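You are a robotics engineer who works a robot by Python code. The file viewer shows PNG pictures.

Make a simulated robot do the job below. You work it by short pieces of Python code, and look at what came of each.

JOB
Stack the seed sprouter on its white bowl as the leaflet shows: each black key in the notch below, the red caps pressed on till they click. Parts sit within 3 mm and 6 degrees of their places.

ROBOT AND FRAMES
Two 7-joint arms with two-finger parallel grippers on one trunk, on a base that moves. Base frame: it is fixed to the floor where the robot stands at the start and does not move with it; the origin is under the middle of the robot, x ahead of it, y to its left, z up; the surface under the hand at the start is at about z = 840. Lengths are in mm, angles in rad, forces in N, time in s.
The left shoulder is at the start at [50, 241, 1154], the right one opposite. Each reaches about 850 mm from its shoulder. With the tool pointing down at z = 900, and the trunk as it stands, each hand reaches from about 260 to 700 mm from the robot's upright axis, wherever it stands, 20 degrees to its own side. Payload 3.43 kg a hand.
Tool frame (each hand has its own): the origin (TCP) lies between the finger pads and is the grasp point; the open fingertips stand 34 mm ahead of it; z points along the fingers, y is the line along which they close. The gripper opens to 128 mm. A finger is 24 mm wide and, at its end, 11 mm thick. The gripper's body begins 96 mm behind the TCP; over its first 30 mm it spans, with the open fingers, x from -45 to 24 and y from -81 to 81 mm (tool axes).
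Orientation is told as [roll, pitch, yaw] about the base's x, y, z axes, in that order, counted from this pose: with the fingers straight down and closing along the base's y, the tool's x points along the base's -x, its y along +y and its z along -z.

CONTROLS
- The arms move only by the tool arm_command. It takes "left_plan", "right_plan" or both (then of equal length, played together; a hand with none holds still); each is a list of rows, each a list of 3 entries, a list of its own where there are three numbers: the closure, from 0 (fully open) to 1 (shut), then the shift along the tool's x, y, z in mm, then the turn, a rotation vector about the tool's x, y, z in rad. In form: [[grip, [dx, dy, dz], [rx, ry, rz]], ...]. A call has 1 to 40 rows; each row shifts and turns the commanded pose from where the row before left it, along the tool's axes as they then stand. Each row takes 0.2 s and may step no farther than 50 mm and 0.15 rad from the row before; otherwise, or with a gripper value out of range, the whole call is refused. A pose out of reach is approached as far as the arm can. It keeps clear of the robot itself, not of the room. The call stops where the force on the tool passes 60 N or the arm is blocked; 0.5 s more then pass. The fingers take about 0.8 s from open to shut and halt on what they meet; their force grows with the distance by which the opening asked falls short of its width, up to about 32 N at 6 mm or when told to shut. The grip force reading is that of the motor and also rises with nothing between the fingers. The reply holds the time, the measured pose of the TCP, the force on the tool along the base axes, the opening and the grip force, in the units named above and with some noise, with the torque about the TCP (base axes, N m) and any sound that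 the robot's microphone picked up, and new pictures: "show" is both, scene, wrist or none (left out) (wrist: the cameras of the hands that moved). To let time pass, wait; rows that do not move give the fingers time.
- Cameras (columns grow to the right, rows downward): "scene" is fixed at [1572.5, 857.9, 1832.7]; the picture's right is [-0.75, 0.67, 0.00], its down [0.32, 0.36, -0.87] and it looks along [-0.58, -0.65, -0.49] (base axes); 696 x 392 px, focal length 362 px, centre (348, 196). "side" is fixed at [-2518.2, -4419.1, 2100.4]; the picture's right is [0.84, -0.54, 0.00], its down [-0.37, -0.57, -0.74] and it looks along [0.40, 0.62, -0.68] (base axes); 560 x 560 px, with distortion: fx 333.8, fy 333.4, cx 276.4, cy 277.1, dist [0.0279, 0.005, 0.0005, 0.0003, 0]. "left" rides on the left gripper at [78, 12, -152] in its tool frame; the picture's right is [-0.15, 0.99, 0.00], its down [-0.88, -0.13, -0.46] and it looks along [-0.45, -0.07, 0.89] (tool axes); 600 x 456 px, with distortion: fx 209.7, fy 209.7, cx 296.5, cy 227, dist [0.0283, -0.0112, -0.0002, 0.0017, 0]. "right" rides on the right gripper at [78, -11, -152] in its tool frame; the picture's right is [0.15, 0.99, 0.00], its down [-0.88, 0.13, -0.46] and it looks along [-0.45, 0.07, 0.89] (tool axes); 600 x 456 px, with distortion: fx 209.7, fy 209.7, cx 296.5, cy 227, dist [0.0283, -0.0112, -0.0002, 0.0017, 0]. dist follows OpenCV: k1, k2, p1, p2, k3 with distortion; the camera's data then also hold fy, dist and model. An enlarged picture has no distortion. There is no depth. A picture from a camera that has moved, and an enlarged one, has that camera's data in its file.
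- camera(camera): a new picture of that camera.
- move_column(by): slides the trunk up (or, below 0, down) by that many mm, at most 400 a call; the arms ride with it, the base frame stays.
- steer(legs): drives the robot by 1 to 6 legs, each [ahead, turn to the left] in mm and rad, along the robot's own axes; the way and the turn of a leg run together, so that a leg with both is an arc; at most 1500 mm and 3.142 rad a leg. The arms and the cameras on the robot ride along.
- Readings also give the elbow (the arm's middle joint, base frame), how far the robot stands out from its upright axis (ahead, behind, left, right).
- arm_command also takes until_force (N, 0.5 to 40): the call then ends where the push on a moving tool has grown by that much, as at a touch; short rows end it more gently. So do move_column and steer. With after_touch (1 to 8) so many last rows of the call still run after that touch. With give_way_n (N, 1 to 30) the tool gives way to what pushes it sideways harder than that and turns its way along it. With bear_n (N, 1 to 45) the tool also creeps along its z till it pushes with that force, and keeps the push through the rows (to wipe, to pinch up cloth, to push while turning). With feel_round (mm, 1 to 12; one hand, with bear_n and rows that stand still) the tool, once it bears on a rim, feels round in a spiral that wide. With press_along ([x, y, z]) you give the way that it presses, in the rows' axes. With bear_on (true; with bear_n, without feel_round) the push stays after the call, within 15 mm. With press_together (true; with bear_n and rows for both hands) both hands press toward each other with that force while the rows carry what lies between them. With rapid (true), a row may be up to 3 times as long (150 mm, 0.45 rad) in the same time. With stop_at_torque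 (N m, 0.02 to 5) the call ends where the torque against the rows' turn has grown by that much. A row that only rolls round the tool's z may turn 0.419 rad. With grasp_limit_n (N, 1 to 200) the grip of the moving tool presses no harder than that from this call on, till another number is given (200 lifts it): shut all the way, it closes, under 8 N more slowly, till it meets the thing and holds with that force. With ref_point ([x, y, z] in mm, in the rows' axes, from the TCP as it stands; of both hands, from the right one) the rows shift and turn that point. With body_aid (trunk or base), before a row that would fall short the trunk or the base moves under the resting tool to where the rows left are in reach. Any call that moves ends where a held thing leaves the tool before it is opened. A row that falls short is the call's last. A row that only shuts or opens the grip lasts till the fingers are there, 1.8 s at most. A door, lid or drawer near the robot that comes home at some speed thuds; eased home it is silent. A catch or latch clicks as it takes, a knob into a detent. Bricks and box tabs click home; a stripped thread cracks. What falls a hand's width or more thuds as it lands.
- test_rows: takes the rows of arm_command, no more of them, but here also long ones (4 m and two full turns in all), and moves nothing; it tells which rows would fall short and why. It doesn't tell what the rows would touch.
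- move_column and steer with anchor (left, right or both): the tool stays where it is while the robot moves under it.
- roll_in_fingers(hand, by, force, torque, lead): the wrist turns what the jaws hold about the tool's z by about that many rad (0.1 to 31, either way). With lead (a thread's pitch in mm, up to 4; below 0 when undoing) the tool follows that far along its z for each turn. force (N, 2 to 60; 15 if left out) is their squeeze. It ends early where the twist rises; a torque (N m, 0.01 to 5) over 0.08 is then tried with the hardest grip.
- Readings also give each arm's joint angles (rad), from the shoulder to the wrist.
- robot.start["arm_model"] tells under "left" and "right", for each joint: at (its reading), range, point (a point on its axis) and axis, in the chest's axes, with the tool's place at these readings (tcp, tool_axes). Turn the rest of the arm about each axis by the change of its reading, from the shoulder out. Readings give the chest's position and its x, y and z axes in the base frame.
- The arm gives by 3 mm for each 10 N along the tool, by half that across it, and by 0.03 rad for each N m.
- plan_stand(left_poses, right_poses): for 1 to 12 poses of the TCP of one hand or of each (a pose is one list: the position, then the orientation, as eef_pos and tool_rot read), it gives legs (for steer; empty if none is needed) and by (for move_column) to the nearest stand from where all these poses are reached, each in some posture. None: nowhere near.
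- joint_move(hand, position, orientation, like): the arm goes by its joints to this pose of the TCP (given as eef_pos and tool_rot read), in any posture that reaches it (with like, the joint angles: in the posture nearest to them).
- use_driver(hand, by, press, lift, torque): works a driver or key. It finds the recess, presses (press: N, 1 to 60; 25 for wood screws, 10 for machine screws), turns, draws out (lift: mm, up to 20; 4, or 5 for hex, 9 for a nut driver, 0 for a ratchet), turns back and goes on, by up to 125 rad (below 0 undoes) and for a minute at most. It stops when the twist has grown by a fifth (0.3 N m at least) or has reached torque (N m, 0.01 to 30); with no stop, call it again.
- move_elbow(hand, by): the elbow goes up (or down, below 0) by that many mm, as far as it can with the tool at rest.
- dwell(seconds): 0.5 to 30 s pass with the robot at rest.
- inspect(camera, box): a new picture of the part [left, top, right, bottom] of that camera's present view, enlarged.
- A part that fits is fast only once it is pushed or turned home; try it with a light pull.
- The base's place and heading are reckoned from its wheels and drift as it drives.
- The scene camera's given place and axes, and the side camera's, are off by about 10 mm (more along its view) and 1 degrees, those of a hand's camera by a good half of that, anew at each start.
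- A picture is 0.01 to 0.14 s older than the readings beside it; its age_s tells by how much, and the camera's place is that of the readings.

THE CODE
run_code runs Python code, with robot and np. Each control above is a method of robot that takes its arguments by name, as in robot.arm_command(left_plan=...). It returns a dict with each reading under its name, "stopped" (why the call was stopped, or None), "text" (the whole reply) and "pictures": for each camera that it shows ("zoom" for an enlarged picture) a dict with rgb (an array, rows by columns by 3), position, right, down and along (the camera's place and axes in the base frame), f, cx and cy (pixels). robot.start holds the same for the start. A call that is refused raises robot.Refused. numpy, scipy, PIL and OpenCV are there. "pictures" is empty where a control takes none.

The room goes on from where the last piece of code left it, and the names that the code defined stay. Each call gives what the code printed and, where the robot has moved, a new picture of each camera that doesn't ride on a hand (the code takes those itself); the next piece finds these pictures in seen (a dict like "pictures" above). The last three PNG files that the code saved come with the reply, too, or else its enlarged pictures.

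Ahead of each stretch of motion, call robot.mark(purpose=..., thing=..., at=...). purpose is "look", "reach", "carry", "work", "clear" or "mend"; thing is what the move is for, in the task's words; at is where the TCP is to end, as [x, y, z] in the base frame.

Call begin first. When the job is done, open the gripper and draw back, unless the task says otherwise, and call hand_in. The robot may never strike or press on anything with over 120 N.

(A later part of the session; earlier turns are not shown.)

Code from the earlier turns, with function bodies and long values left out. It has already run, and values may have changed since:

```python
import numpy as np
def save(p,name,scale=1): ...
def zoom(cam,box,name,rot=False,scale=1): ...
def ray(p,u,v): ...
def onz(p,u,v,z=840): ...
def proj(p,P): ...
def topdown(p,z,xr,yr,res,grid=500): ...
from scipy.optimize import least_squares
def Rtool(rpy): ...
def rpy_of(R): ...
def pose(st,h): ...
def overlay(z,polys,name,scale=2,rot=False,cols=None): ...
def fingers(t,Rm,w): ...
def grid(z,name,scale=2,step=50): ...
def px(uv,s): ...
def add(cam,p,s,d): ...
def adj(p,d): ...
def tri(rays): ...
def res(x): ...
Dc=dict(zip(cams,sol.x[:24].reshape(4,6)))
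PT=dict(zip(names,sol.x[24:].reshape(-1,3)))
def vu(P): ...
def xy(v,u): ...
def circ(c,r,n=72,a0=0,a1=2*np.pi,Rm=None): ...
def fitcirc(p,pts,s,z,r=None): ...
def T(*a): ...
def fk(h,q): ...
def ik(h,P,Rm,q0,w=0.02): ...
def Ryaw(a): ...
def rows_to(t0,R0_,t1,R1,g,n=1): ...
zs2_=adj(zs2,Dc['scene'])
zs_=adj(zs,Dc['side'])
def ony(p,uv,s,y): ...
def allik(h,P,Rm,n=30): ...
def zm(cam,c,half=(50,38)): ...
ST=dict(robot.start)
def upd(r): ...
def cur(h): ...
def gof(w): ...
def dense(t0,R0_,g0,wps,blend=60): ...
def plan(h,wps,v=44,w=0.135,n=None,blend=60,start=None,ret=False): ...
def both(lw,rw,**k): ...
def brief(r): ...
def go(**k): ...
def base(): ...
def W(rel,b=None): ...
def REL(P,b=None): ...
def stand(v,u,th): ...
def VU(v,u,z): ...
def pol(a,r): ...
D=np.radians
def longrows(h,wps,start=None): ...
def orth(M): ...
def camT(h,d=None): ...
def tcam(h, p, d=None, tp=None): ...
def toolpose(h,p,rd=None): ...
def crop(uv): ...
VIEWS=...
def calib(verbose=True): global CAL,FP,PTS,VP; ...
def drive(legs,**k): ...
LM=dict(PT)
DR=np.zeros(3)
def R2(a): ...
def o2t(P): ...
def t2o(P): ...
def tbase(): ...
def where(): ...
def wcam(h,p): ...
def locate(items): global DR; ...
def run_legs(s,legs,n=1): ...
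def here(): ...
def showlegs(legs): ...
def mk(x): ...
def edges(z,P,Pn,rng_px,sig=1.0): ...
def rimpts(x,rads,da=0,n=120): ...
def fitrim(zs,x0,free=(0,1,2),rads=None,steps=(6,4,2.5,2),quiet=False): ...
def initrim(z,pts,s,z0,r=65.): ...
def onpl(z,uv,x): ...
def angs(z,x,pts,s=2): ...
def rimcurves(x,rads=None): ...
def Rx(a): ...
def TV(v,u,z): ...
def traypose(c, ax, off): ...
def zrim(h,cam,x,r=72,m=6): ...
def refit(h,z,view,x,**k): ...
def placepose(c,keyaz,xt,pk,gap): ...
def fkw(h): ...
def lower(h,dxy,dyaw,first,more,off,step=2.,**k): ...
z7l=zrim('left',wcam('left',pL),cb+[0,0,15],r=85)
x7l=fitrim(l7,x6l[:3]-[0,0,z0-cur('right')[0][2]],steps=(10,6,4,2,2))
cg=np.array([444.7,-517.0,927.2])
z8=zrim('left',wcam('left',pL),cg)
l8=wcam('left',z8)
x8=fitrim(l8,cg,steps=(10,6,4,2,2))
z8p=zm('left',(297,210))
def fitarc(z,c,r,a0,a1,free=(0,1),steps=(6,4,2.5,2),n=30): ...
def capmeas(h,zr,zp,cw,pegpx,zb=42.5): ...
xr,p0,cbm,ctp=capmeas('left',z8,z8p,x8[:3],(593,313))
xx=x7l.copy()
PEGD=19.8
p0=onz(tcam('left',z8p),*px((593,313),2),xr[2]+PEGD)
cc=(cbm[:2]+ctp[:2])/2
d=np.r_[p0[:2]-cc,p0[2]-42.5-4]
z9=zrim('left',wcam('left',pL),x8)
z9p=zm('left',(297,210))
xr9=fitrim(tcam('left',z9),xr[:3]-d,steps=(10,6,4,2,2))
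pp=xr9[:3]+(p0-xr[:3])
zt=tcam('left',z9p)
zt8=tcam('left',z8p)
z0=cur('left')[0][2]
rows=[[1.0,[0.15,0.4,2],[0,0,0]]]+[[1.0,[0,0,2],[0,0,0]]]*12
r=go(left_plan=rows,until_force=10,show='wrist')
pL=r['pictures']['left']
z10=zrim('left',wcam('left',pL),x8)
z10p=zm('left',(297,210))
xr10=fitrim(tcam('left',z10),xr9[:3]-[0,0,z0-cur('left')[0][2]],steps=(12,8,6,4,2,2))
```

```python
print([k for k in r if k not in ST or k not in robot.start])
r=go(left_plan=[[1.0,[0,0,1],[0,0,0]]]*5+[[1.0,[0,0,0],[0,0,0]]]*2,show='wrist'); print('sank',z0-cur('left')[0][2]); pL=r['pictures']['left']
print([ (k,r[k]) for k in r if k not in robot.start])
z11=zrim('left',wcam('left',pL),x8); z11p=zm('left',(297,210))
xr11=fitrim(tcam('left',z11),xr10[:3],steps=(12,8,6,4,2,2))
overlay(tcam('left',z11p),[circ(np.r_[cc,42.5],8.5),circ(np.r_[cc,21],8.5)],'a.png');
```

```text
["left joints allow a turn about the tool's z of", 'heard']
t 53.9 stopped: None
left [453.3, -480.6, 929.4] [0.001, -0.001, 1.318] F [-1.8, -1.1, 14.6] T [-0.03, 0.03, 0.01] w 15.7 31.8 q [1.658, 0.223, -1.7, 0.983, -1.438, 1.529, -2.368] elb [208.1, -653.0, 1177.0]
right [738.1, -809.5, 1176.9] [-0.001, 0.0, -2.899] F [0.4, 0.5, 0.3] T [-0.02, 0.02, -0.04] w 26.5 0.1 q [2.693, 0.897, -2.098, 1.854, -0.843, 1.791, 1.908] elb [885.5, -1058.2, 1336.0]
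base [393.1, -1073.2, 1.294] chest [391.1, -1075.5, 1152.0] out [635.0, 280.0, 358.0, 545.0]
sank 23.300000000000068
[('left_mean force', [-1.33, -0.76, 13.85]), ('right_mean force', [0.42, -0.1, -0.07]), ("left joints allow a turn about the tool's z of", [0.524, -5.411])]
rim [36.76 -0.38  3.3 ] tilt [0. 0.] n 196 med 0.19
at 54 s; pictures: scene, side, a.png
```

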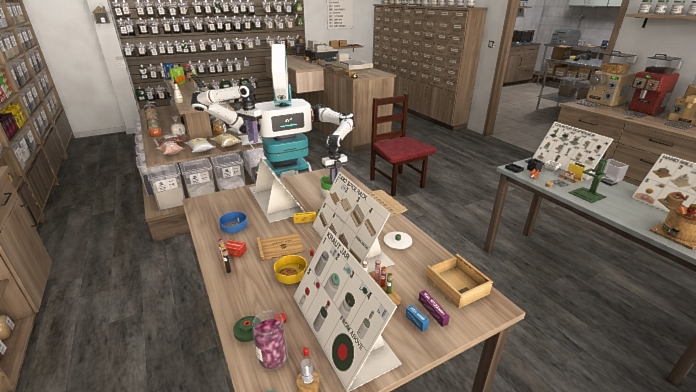

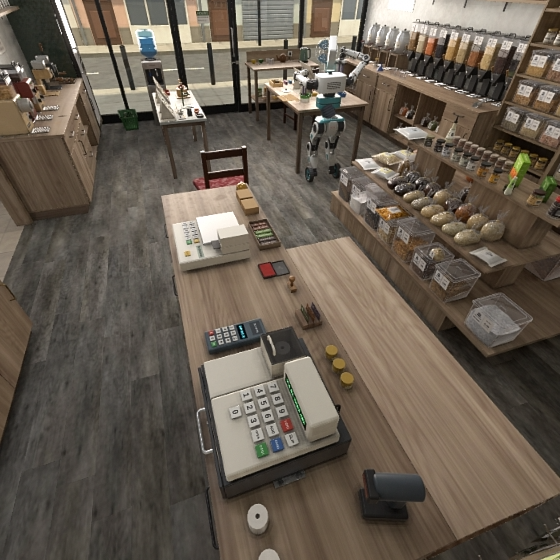

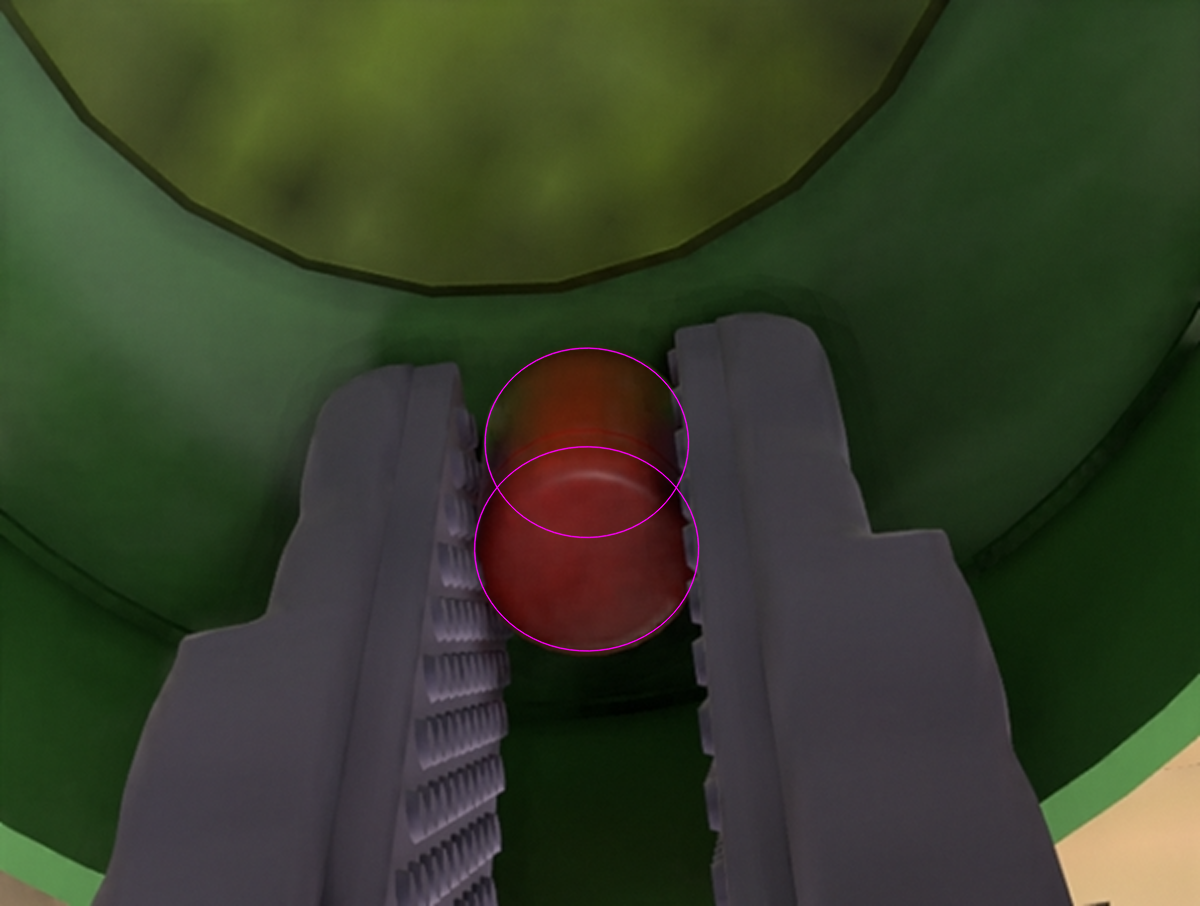

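```python
print(ST.get('heard')); print(r['text'])
_brief=brief
def brief(r):
    _brief(r)
    for k in r:
        if k not in robot.start: print('  *',k,r[k])
```

```text
snap
t: 53.9
left_eef_pos: [453.3, -480.6, 929.4]
left_tool_rot: [0.001, -0.001, 1.318]
left_wrist_force: [-1.8, -1.1, 14.6]
left_mean force: [-1.33, -0.76, 13.85]
left_wrist_torque: [-0.03, 0.03, 0.01]
left_width: 15.7
left_grip_force: 31.8
left_joint angles: [1.658, 0.223, -1.7, 0.983, -1.438, 1.529, -2.368]
left_elbow: [208.1, -653.0, 1177.0]
right_eef_pos: [738.1, -809.5, 1176.9]
right_tool_rot: [-0.001, 0.0, -2.899]
right_wrist_force: [0.4, 0.5, 0.3]
right_mean force: [0.42, -0.1, -0.07]
right_wrist_torque: [-0.02, 0.02, -0.04]
right_width: 26.5
right_grip_force: 0.1
right_joint angles: [2.693, 0.897, -2.098, 1.854, -0.843, 1.791, 1.908]
right_elbow: [885.5, -1058.2, 1336.0]
left joints allow a turn about the tool's z of: [0.524, -5.411]
trunk travel left (down, up): [-324.0, 78.0]
robot x, y, heading: [393.1, -1073.2, 1.294]
stands out: [635.0, 280.0, 358.0, 545.0]
chest position: [391.1, -1075.5, 1152.0]
chest axes: [[0.2719, 0.9623, 0.0015], [-0.9623, 0.2719, 0.0001], [-0.0003, -0.0015, 1.0]]
at 54 s; pictures: none, as the robot has not moved
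```

```python
zc=cur('left')[0][2]
r=go(left_plan=[[1.0,[0,0,-5],[0,0,0]],[1.0,[0,0,-3],[0,0,0]],[1.0,[0,0,-2.2],[0,0,0]],[1.0,[0,0,0],[0,0,0]],[1.0,[0,0,0],[0,0,0]]],show='wrist'); pL=r['pictures']['left']
print('rose',cur('left')[0][2]-zc)
z12=zrim('left',wcam('left',pL),x8); xr12=fitrim(tcam('left',z12),xr11[:3],steps=(12,8,6,4,2,2),free=(0,1,2,3,4)); grid(z12,'a.png')
```

```text
t 55.0 stopped: None
left [453.0, -480.6, 932.1] [0.001, 0.005, 1.317] F [0.3, -0.1, -1.1] T [0.03, -0.02, 0.01] w 15.7 31.4 q [1.677, 0.222, -1.73, 0.984, -1.408, 1.52, -2.368] elb [209.4, -651.5, 1181.4]
right [739.8, -808.1, 1177.1] [0.0, 0.0, -2.899] F [0.4, 0.5, 0.4] T [-0.01, 0.03, -0.02] w 26.5 0.1 q [2.695, 0.897, -2.096, 1.852, -0.841, 1.792, 1.906] elb [883.7, -1058.8, 1334.7]
base [393.1, -1073.2, 1.294] chest [390.4, -1072.3, 1150.6] out [636.0, 280.0, 358.0, 544.0]
  * left_mean force [-0.16, 0.22, -1.05]
  * right_mean force [-0.18, 0.03, 0.0]
  * left joints allow a turn about the tool's z of [0.524, -5.411]
rose 2.7000000000000455
rim [36.74 -0.35  3.37] tilt [0.002 0.002] n 199 med 0.2
at 55 s; pictures: scene, side, a.png
```

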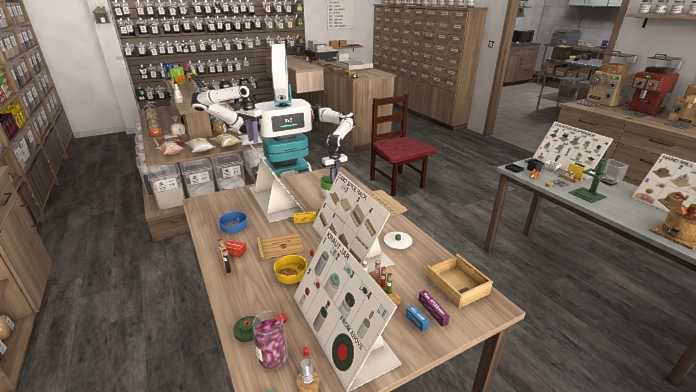

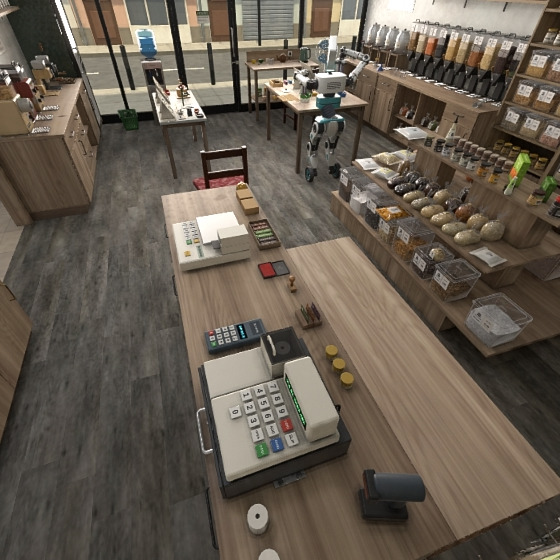

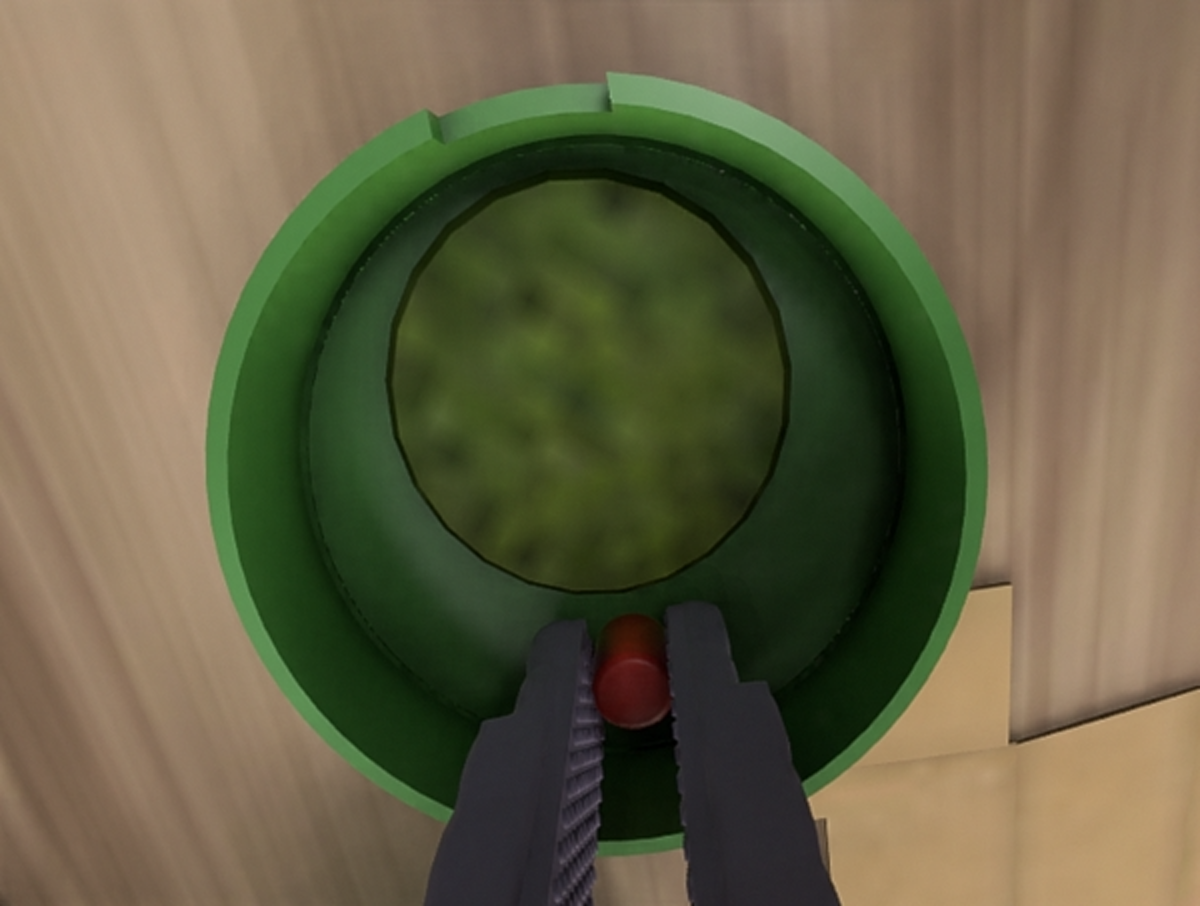

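```python
robot.mark(purpose='clear',thing='first red cap',at=W([300,250,1160]).round().tolist())
r=go(left_plan=[[1.0,[0,0,2],[0,0,0]],[1.0,[0,0,1.2],[0,0,0]],[1.0,[0,0,0],[0,0,0]],[gof(25),[0,0,0],[0,0,0]]])
t,Rm=cur('left'); hd=base()[1]
wp=[(t+[0,0,75],),(W([300,250,1160]),Ryaw(hd+D(10)),gof(40))]
r=go(left_plan=plan('left',wp,blend=35),show='wrist'); pL=r['pictures']['left']
z13=zrim('left',wcam('left',pL),cg); l13=wcam('left',z13); x13=fitrim(l13,cg,steps=(12,8,6,4,2,2)); grid(z13,'a.png')
s=here()
def mk(x): return [[-140,-s[2]],[x[0],0],[x[1]*np.pi/2,np.pi/2],[x[2],D(3)],[60,D(42)]]
goal=np.array([1235,800])
so=least_squares(lambda x:np.r_[run_legs(s,mk(x))[-1][:2]-goal],[740,310,700]); legs=mk(so.x); showlegs(legs)
```

```text
t 56.3 stopped: None
left [453.1, -480.0, 928.9] [0.001, 0.003, 1.317] F [0.2, 0.1, -0.9] T [0.02, -0.02, -0.02] w 24.7 0.0 q [1.674, 0.223, -1.731, 0.984, -1.412, 1.515, -2.368] elb [210.0, -650.7, 1180.5]
right [739.8, -808.2, 1177.0] [0.0, 0.0, -2.899] F [-0.3, -0.1, -0.2] T [-0.02, 0.02, 0.03] w 26.5 0.1 q [2.695, 0.897, -2.096, 1.854, -0.841, 1.792, 1.906] elb [883.7, -1058.8, 1334.7]
base [393.1, -1073.2, 1.294] chest [390.3, -1072.4, 1150.6] out [636.0, 280.0, 358.0, 545.0]
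  * left_mean force [-0.58, 0.29, 0.33]
  * right_mean force [-0.02, -0.07, 0.08]
  * left joints allow a turn about the tool's z of [0.524, -5.411]
t 59.5 stopped: None
left [232.2, -718.0, 1159.4] [0.001, 0.002, 1.464] F [1.0, 0.3, -0.1] T [0.06, 0.0, -0.01] w 39.6 0.1 q [2.29, 1.023, -1.513, 2.058, -0.885, 1.957, -1.787] elb [-35.3, -762.3, 1271.7]
right [739.7, -808.2, 1176.9] [0.0, 0.0, -2.899] F [-0.7, 0.0, 0.5] T [-0.02, -0.03, 0.01] w 26.5 0.0 q [2.693, 0.899, -2.098, 1.859, -0.845, 1.789, 1.908] elb [884.6, -1060.4, 1332.9]
base [393.1, -1073.2, 1.294] chest [390.3, -1073.3, 1153.1] out [421.0, 280.0, 557.0, 545.0]
  * left joints allow a turn about the tool's z of [1.222, -5.061]
rim [ 444.78 -516.99  927.39] tilt [0. 0.] n 111 med 0.23
[[-140, np.float64(-1.54)], [737, 0], [524, 1.571], [727, np.float64(0.052)], [60, np.float64(0.733)]]
[[ 298.4 -225.4   88.2]
 [ 207.5 -313.5    0. ]
 [ 944.4 -313.5    0. ]
 [1277.9   20.    90. ]
 [1258.9  746.4   93. ]
 [1235.   800.   135. ]]
at 60 s; pictures: scene, side, a.png
```

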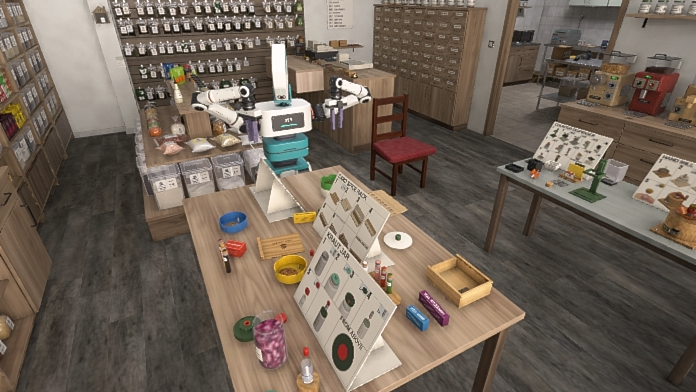

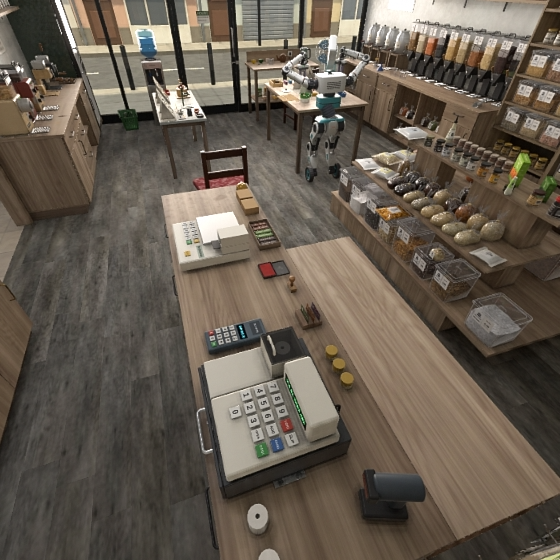

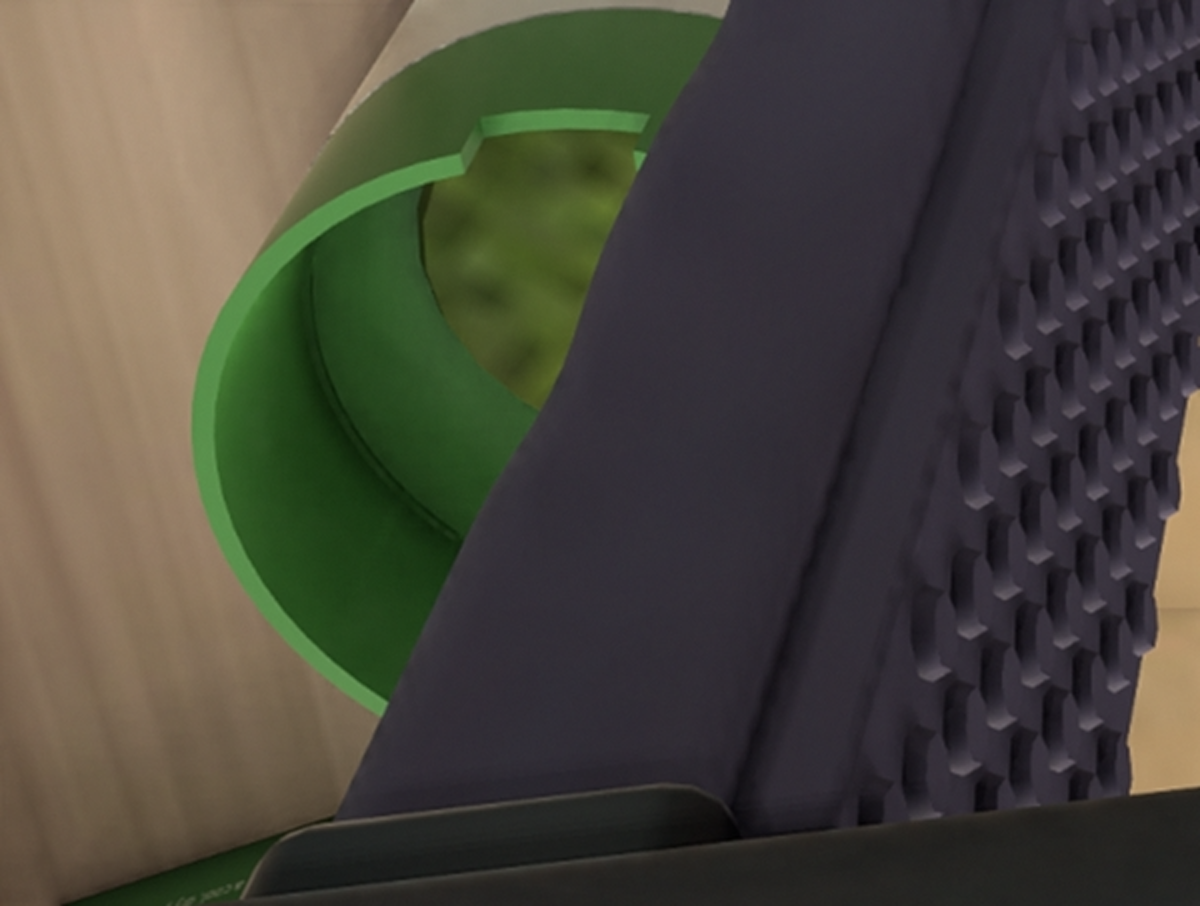

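```python
zk=robot.inspect(camera='side',box=[330,20,520,190])['pictures']['zoom']; zk_=adj(zk,Dc['side'])
def box(v0,v1,u0,u1,z): return np.array([VU(v0,u0,z),VU(v0,u1,z),VU(v1,u1,z),VU(v1,u0,z),VU(v0,u0,z)])
overlay(zk_,[np.array([VU(1830,u,z) for u in np.linspace(-1000,2500,8)]) for z in (0,900,1330)]+[np.array([VU(1830,u,0),VU(1830,u,1330)]) for u in (0,1000,2400)],'a.png',scale=2.2)
zk2=robot.inspect(camera='scene',box=[0,0,200,392])['pictures']['zoom']; grid(zk2,'b.png',2)
print([vu(onz(zs_,*px(q,2),900)).round() for q in [(880,218),(1010,268),(758,200),(815,215)]])
```

```text
[array([2298.,  911.,  900.]), array([2264.,   35.,  900.]), array([1980., 1387.,  900.]), array([2057., 1045.,  900.])]
at 60 s; pictures: a.png, b.png
```

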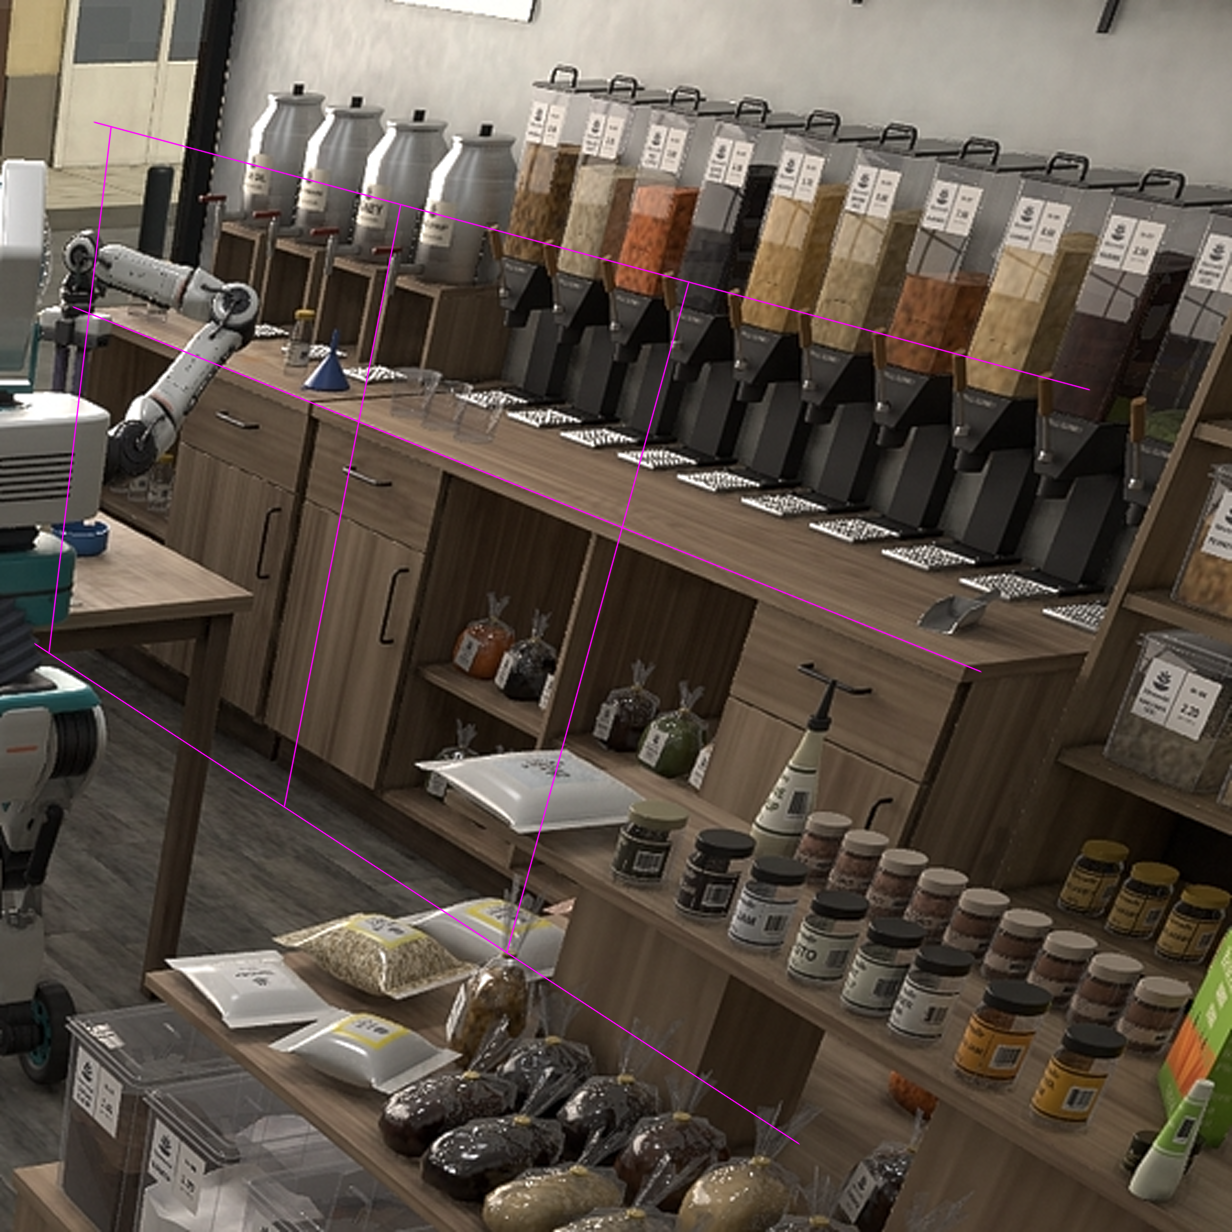

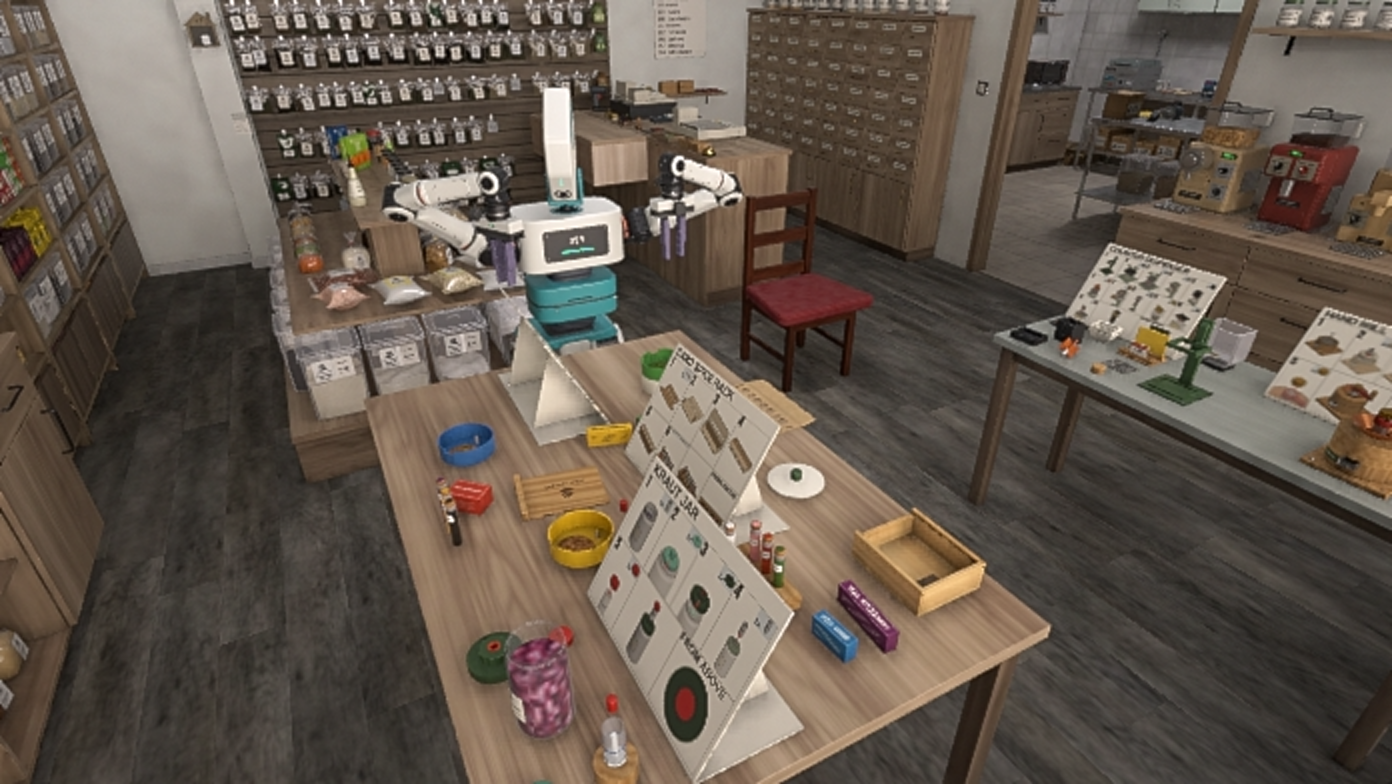

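```python
goal=np.array([1248,800])
so=least_squares(lambda x:np.r_[run_legs(s,mk(x))[-1][:2]-goal],[740,310,700]); legs=mk(so.x); showlegs(legs)
robot.mark(purpose='reach',thing='second red cap',at=t2o(PT['cap2']+[0,0,19]).round().tolist())
r=drive(legs)
pL=robot.camera(camera='left')['pictures']['left']; save(pL,'a.png',2)
pR=robot.camera(camera='right')['pictures']['right']; save(pR,'b.png',2)
```

```text
[[-140, np.float64(-1.54)], [745, 0], [531, 1.571], [722, np.float64(0.052)], [60, np.float64(0.733)]]
[[ 298.4 -225.4   88.2]
 [ 207.5 -313.5    0. ]
 [ 952.9 -313.5    0. ]
 [1290.8   24.4   90. ]
 [1271.9  746.4   93. ]
 [1248.   800.   135. ]]
t 77.0 stopped: None
left [1186.5, -155.3, 1159.6] [-0.001, -0.001, 2.287] F [0.3, 1.2, -0.2] T [0.01, -0.03, 0.0] w 39.6 0.0 q [2.285, 1.026, -1.504, 2.059, -0.887, 1.955, -1.787] elb [1035.4, -383.8, 1268.7]
right [1598.5, 150.4, 1176.0] [0.001, 0.002, -2.072] F [0.0, 0.4, 0.8] T [0.0, 0.02, -0.05] w 26.5 0.1 q [2.69, 0.899, -2.094, 1.859, -0.846, 1.791, 1.908] elb [1883.6, 87.3, 1334.2]
base [1557.9, -286.7, 2.116] chest [1556.5, -284.6, 1152.6] out [421.0, 280.0, 558.0, 545.0]
  * cut short leg 3
stand v,u,th [1237.  821.] 135.3
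at 77 s; pictures: scene, side, a.png, b.png
```

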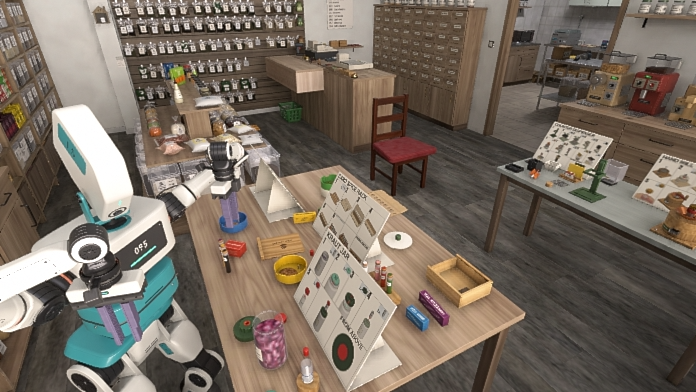

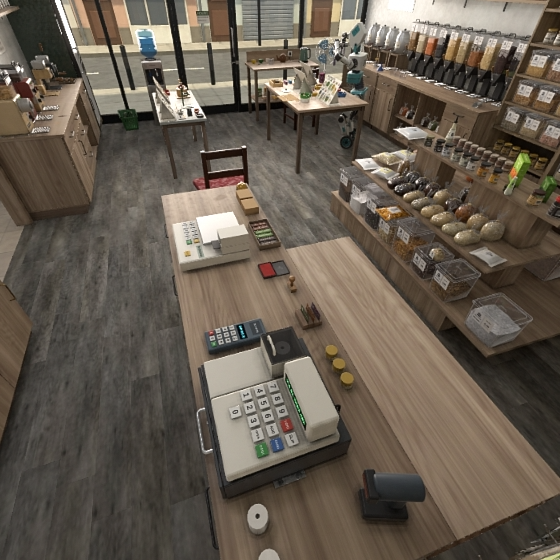

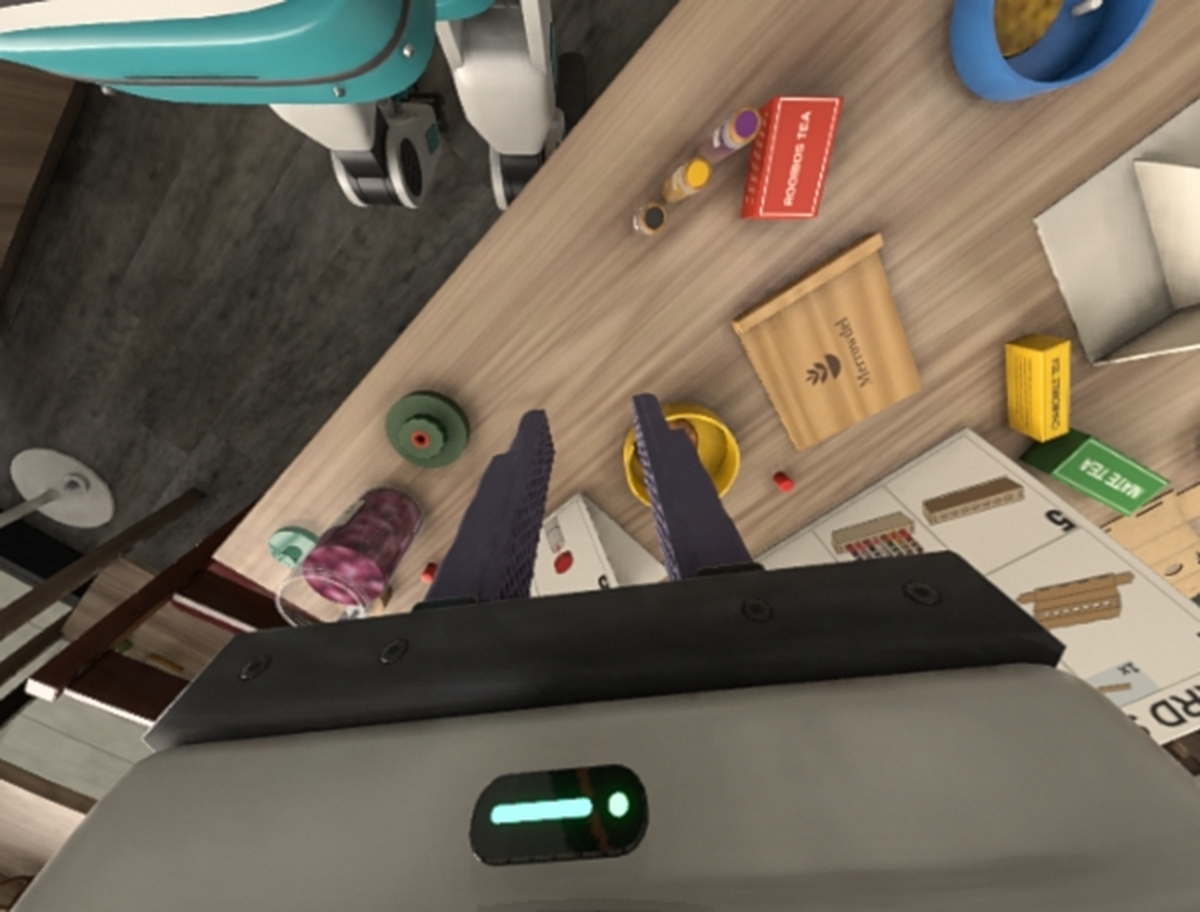

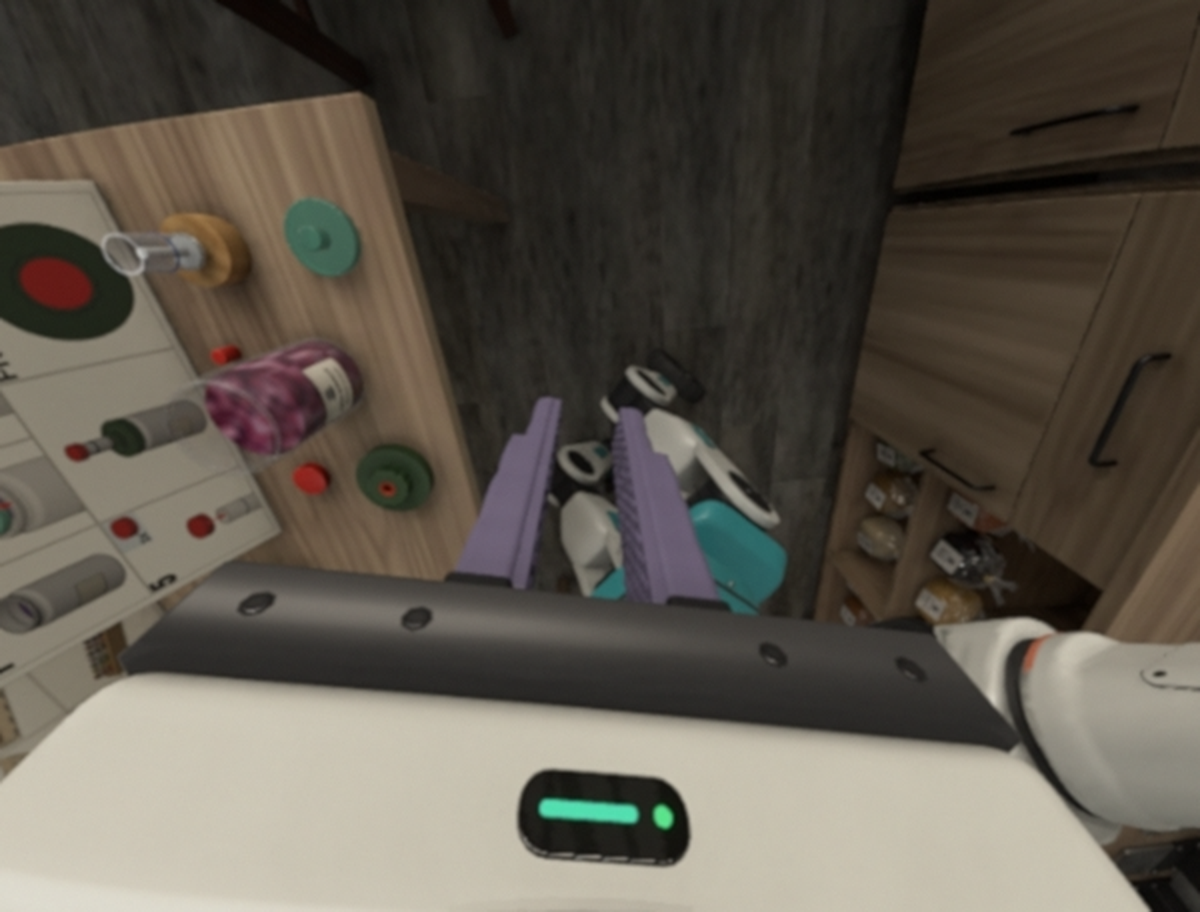

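```python
print([l for l in r['text'].split('\n') if 'short' in l or 'leg' in l], r['stopped'])
cl=wcam('left',pL);cr=wcam('right',pR)
LM['c4']=VU(975,1447,839); LM['cap3']=np.array([1154.4,221.4,862]); LM['sprbL']=onz(zs2_,*px((475,408),2.5),841); LM['spBm']=onz(zs2_,*px((671,425),2.5),844); LM['krBm']=onz(zs2_,*px((583,755),2.5),844)
locate([(cl,px((787,485),2),LM['cap2']),(cl,px((213,557),2),LM['c4']),(cl,px((1034,219),2),LM['sprbL']),(cl,px((966,429),2),LM['spBm']),(cr,px((360,91),2),LM['c4']),(cr,px((281,532),2),LM['krBm'])])
zc2=zm('left',(380,232)); grid(zc2,'a.png')
zc3=robot.inspect(camera='right',box=[30,90,220,270])['pictures']['zoom']; grid(zc3,'b.png'); zc3w=wcam('right',zc3); DRfar=DR.copy()
print('board corners',[vu(o2t(onz(cl,*px(q,2),845))).round() for q in [(801,449),(920,388),(735,325)]])
print('tubes',[vu(o2t(onz(cl,*px(q,2),970))).round() for q in [(654,217),(698,174),(746,125)]])
```

```text
['cut short: leg 3'] None
drift [-43.2 -62.4] 1.13 res [-0.5 -1.1  0.3 -0.5  2.8 -2.3 -1.7  2.5  2.1  1.3 -3.1  0.1]
stand v,u,th [1236.  798.] 136.1
board corners [array([558., 745., 845.]), array([535., 607., 845.]), array([738., 720., 845.])]
tubes [array([882., 735., 970.]), array([881., 697., 970.]), array([882., 659., 970.])]
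at 77 s; pictures: a.png, b.png
```

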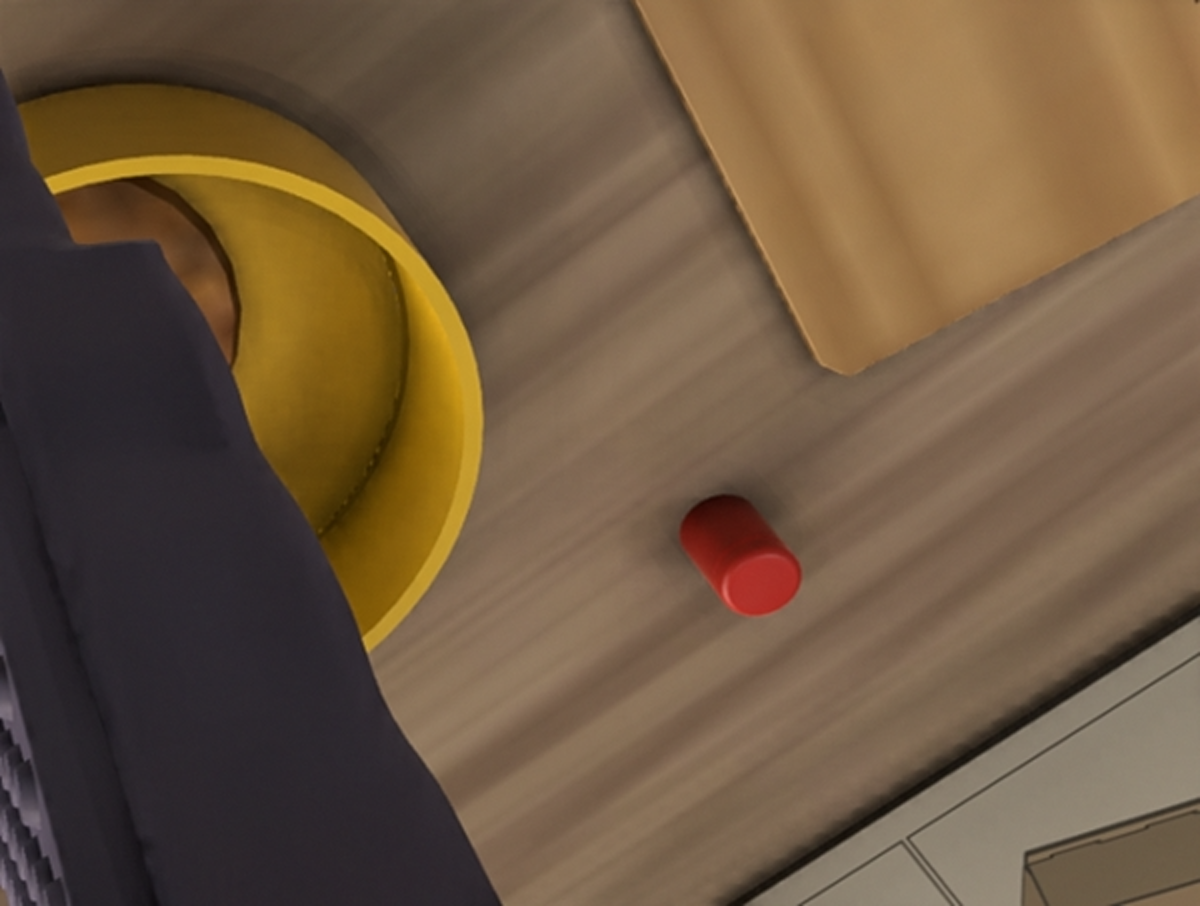

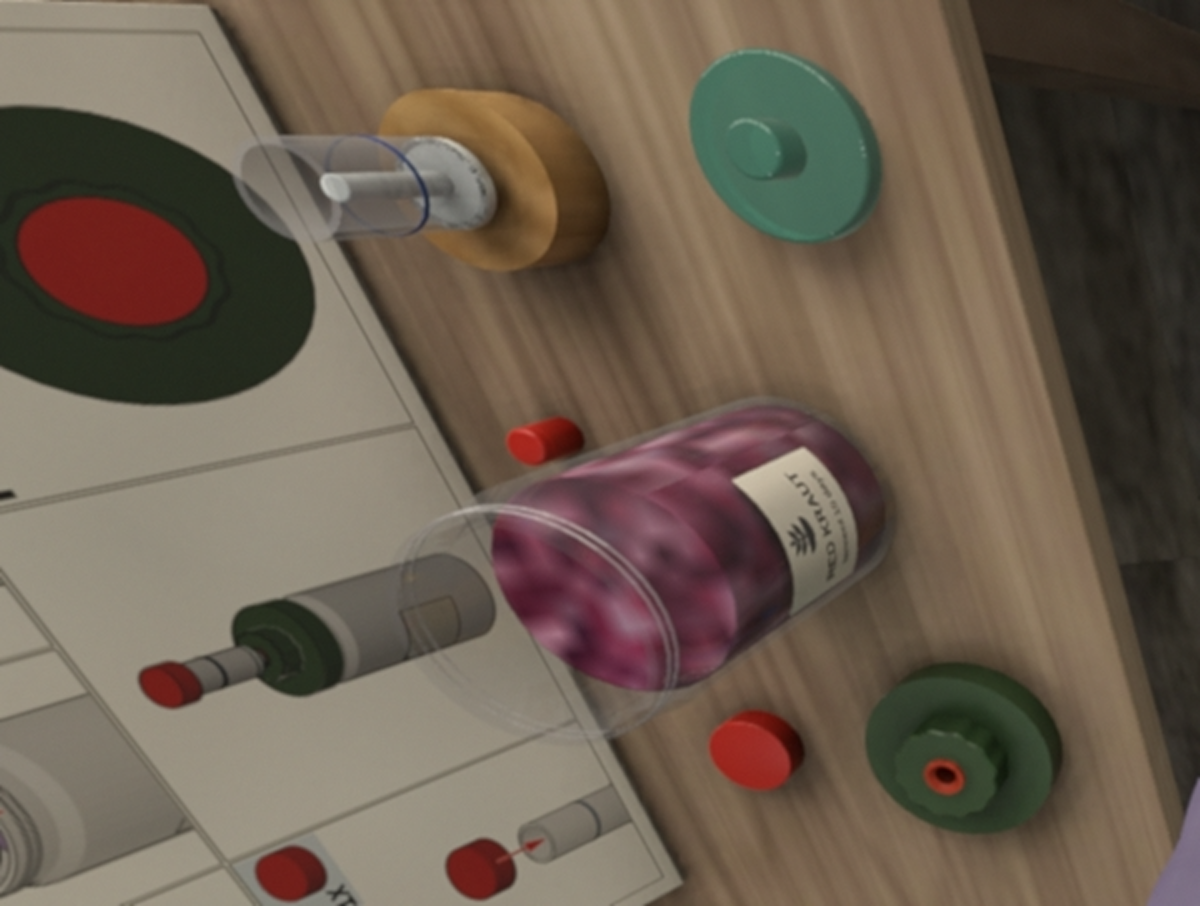

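```python
CAP2=onz(wcam('left',zc2),*px((761,582),2),861.7); print(CAP2,vu(o2t(CAP2)),REL(CAP2))
VIEWS['L20']=('left',toolpose('left',pL,cur('left')))
hd=base()[1]
wp=[(CAP2+[0,0,150]+0.12*np.r_[(cur('left')[0]-CAP2)[:2],0],Ryaw(hd+D(10))),(CAP2+[0,0,75],None,gof(38))]
tx=robot.test_rows(left_plan=longrows('left',wp+[(CAP2+[0,0,19],)]))['text']; print(tx); assert 'every row' in tx
robot.mark(purpose='reach',thing='second red cap',at=(CAP2+[0,0,19]).round().tolist())
r=go(left_plan=plan('left',wp,blend=35),show='wrist'); pL=r['pictures']['left']; save(pL,'a.png',2)
VIEWS['L21']=('left',toolpose('left',pL,cur('left')))
zc21=zm('left',(297,205)); grid(zc21,'b.png')
```

```text
[ 878.759 -118.969  861.7  ] [536.725 785.653 861.7  ] [495.61  493.696 861.7  ]
every row is in reach
t 79.9 stopped: None
left [881.0, -118.8, 936.5] [0.002, 0.004, 2.286] F [-1.1, 0.1, 0.3] T [0.02, -0.02, 0.02] w 38.9 0.0 q [1.77, 1.148, -1.796, 1.309, -1.482, 1.555, -2.822] elb [1013.1, -388.0, 1172.6]
right [1598.3, 150.5, 1176.1] [0.001, 0.002, -2.072] F [-0.9, 0.4, 0.3] T [0.04, 0.0, -0.04] w 26.5 0.1 q [2.691, 0.897, -2.093, 1.855, -0.845, 1.794, 1.906] elb [1880.4, 89.1, 1333.6]
base [1557.9, -286.7, 2.116] chest [1554.8, -284.0, 1152.2] out [539.0, 280.0, 576.0, 545.0]
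  * left joints allow a turn about the tool's z of [0.175, -5.76]
at 80 s; pictures: scene, side, a.png, b.png
```

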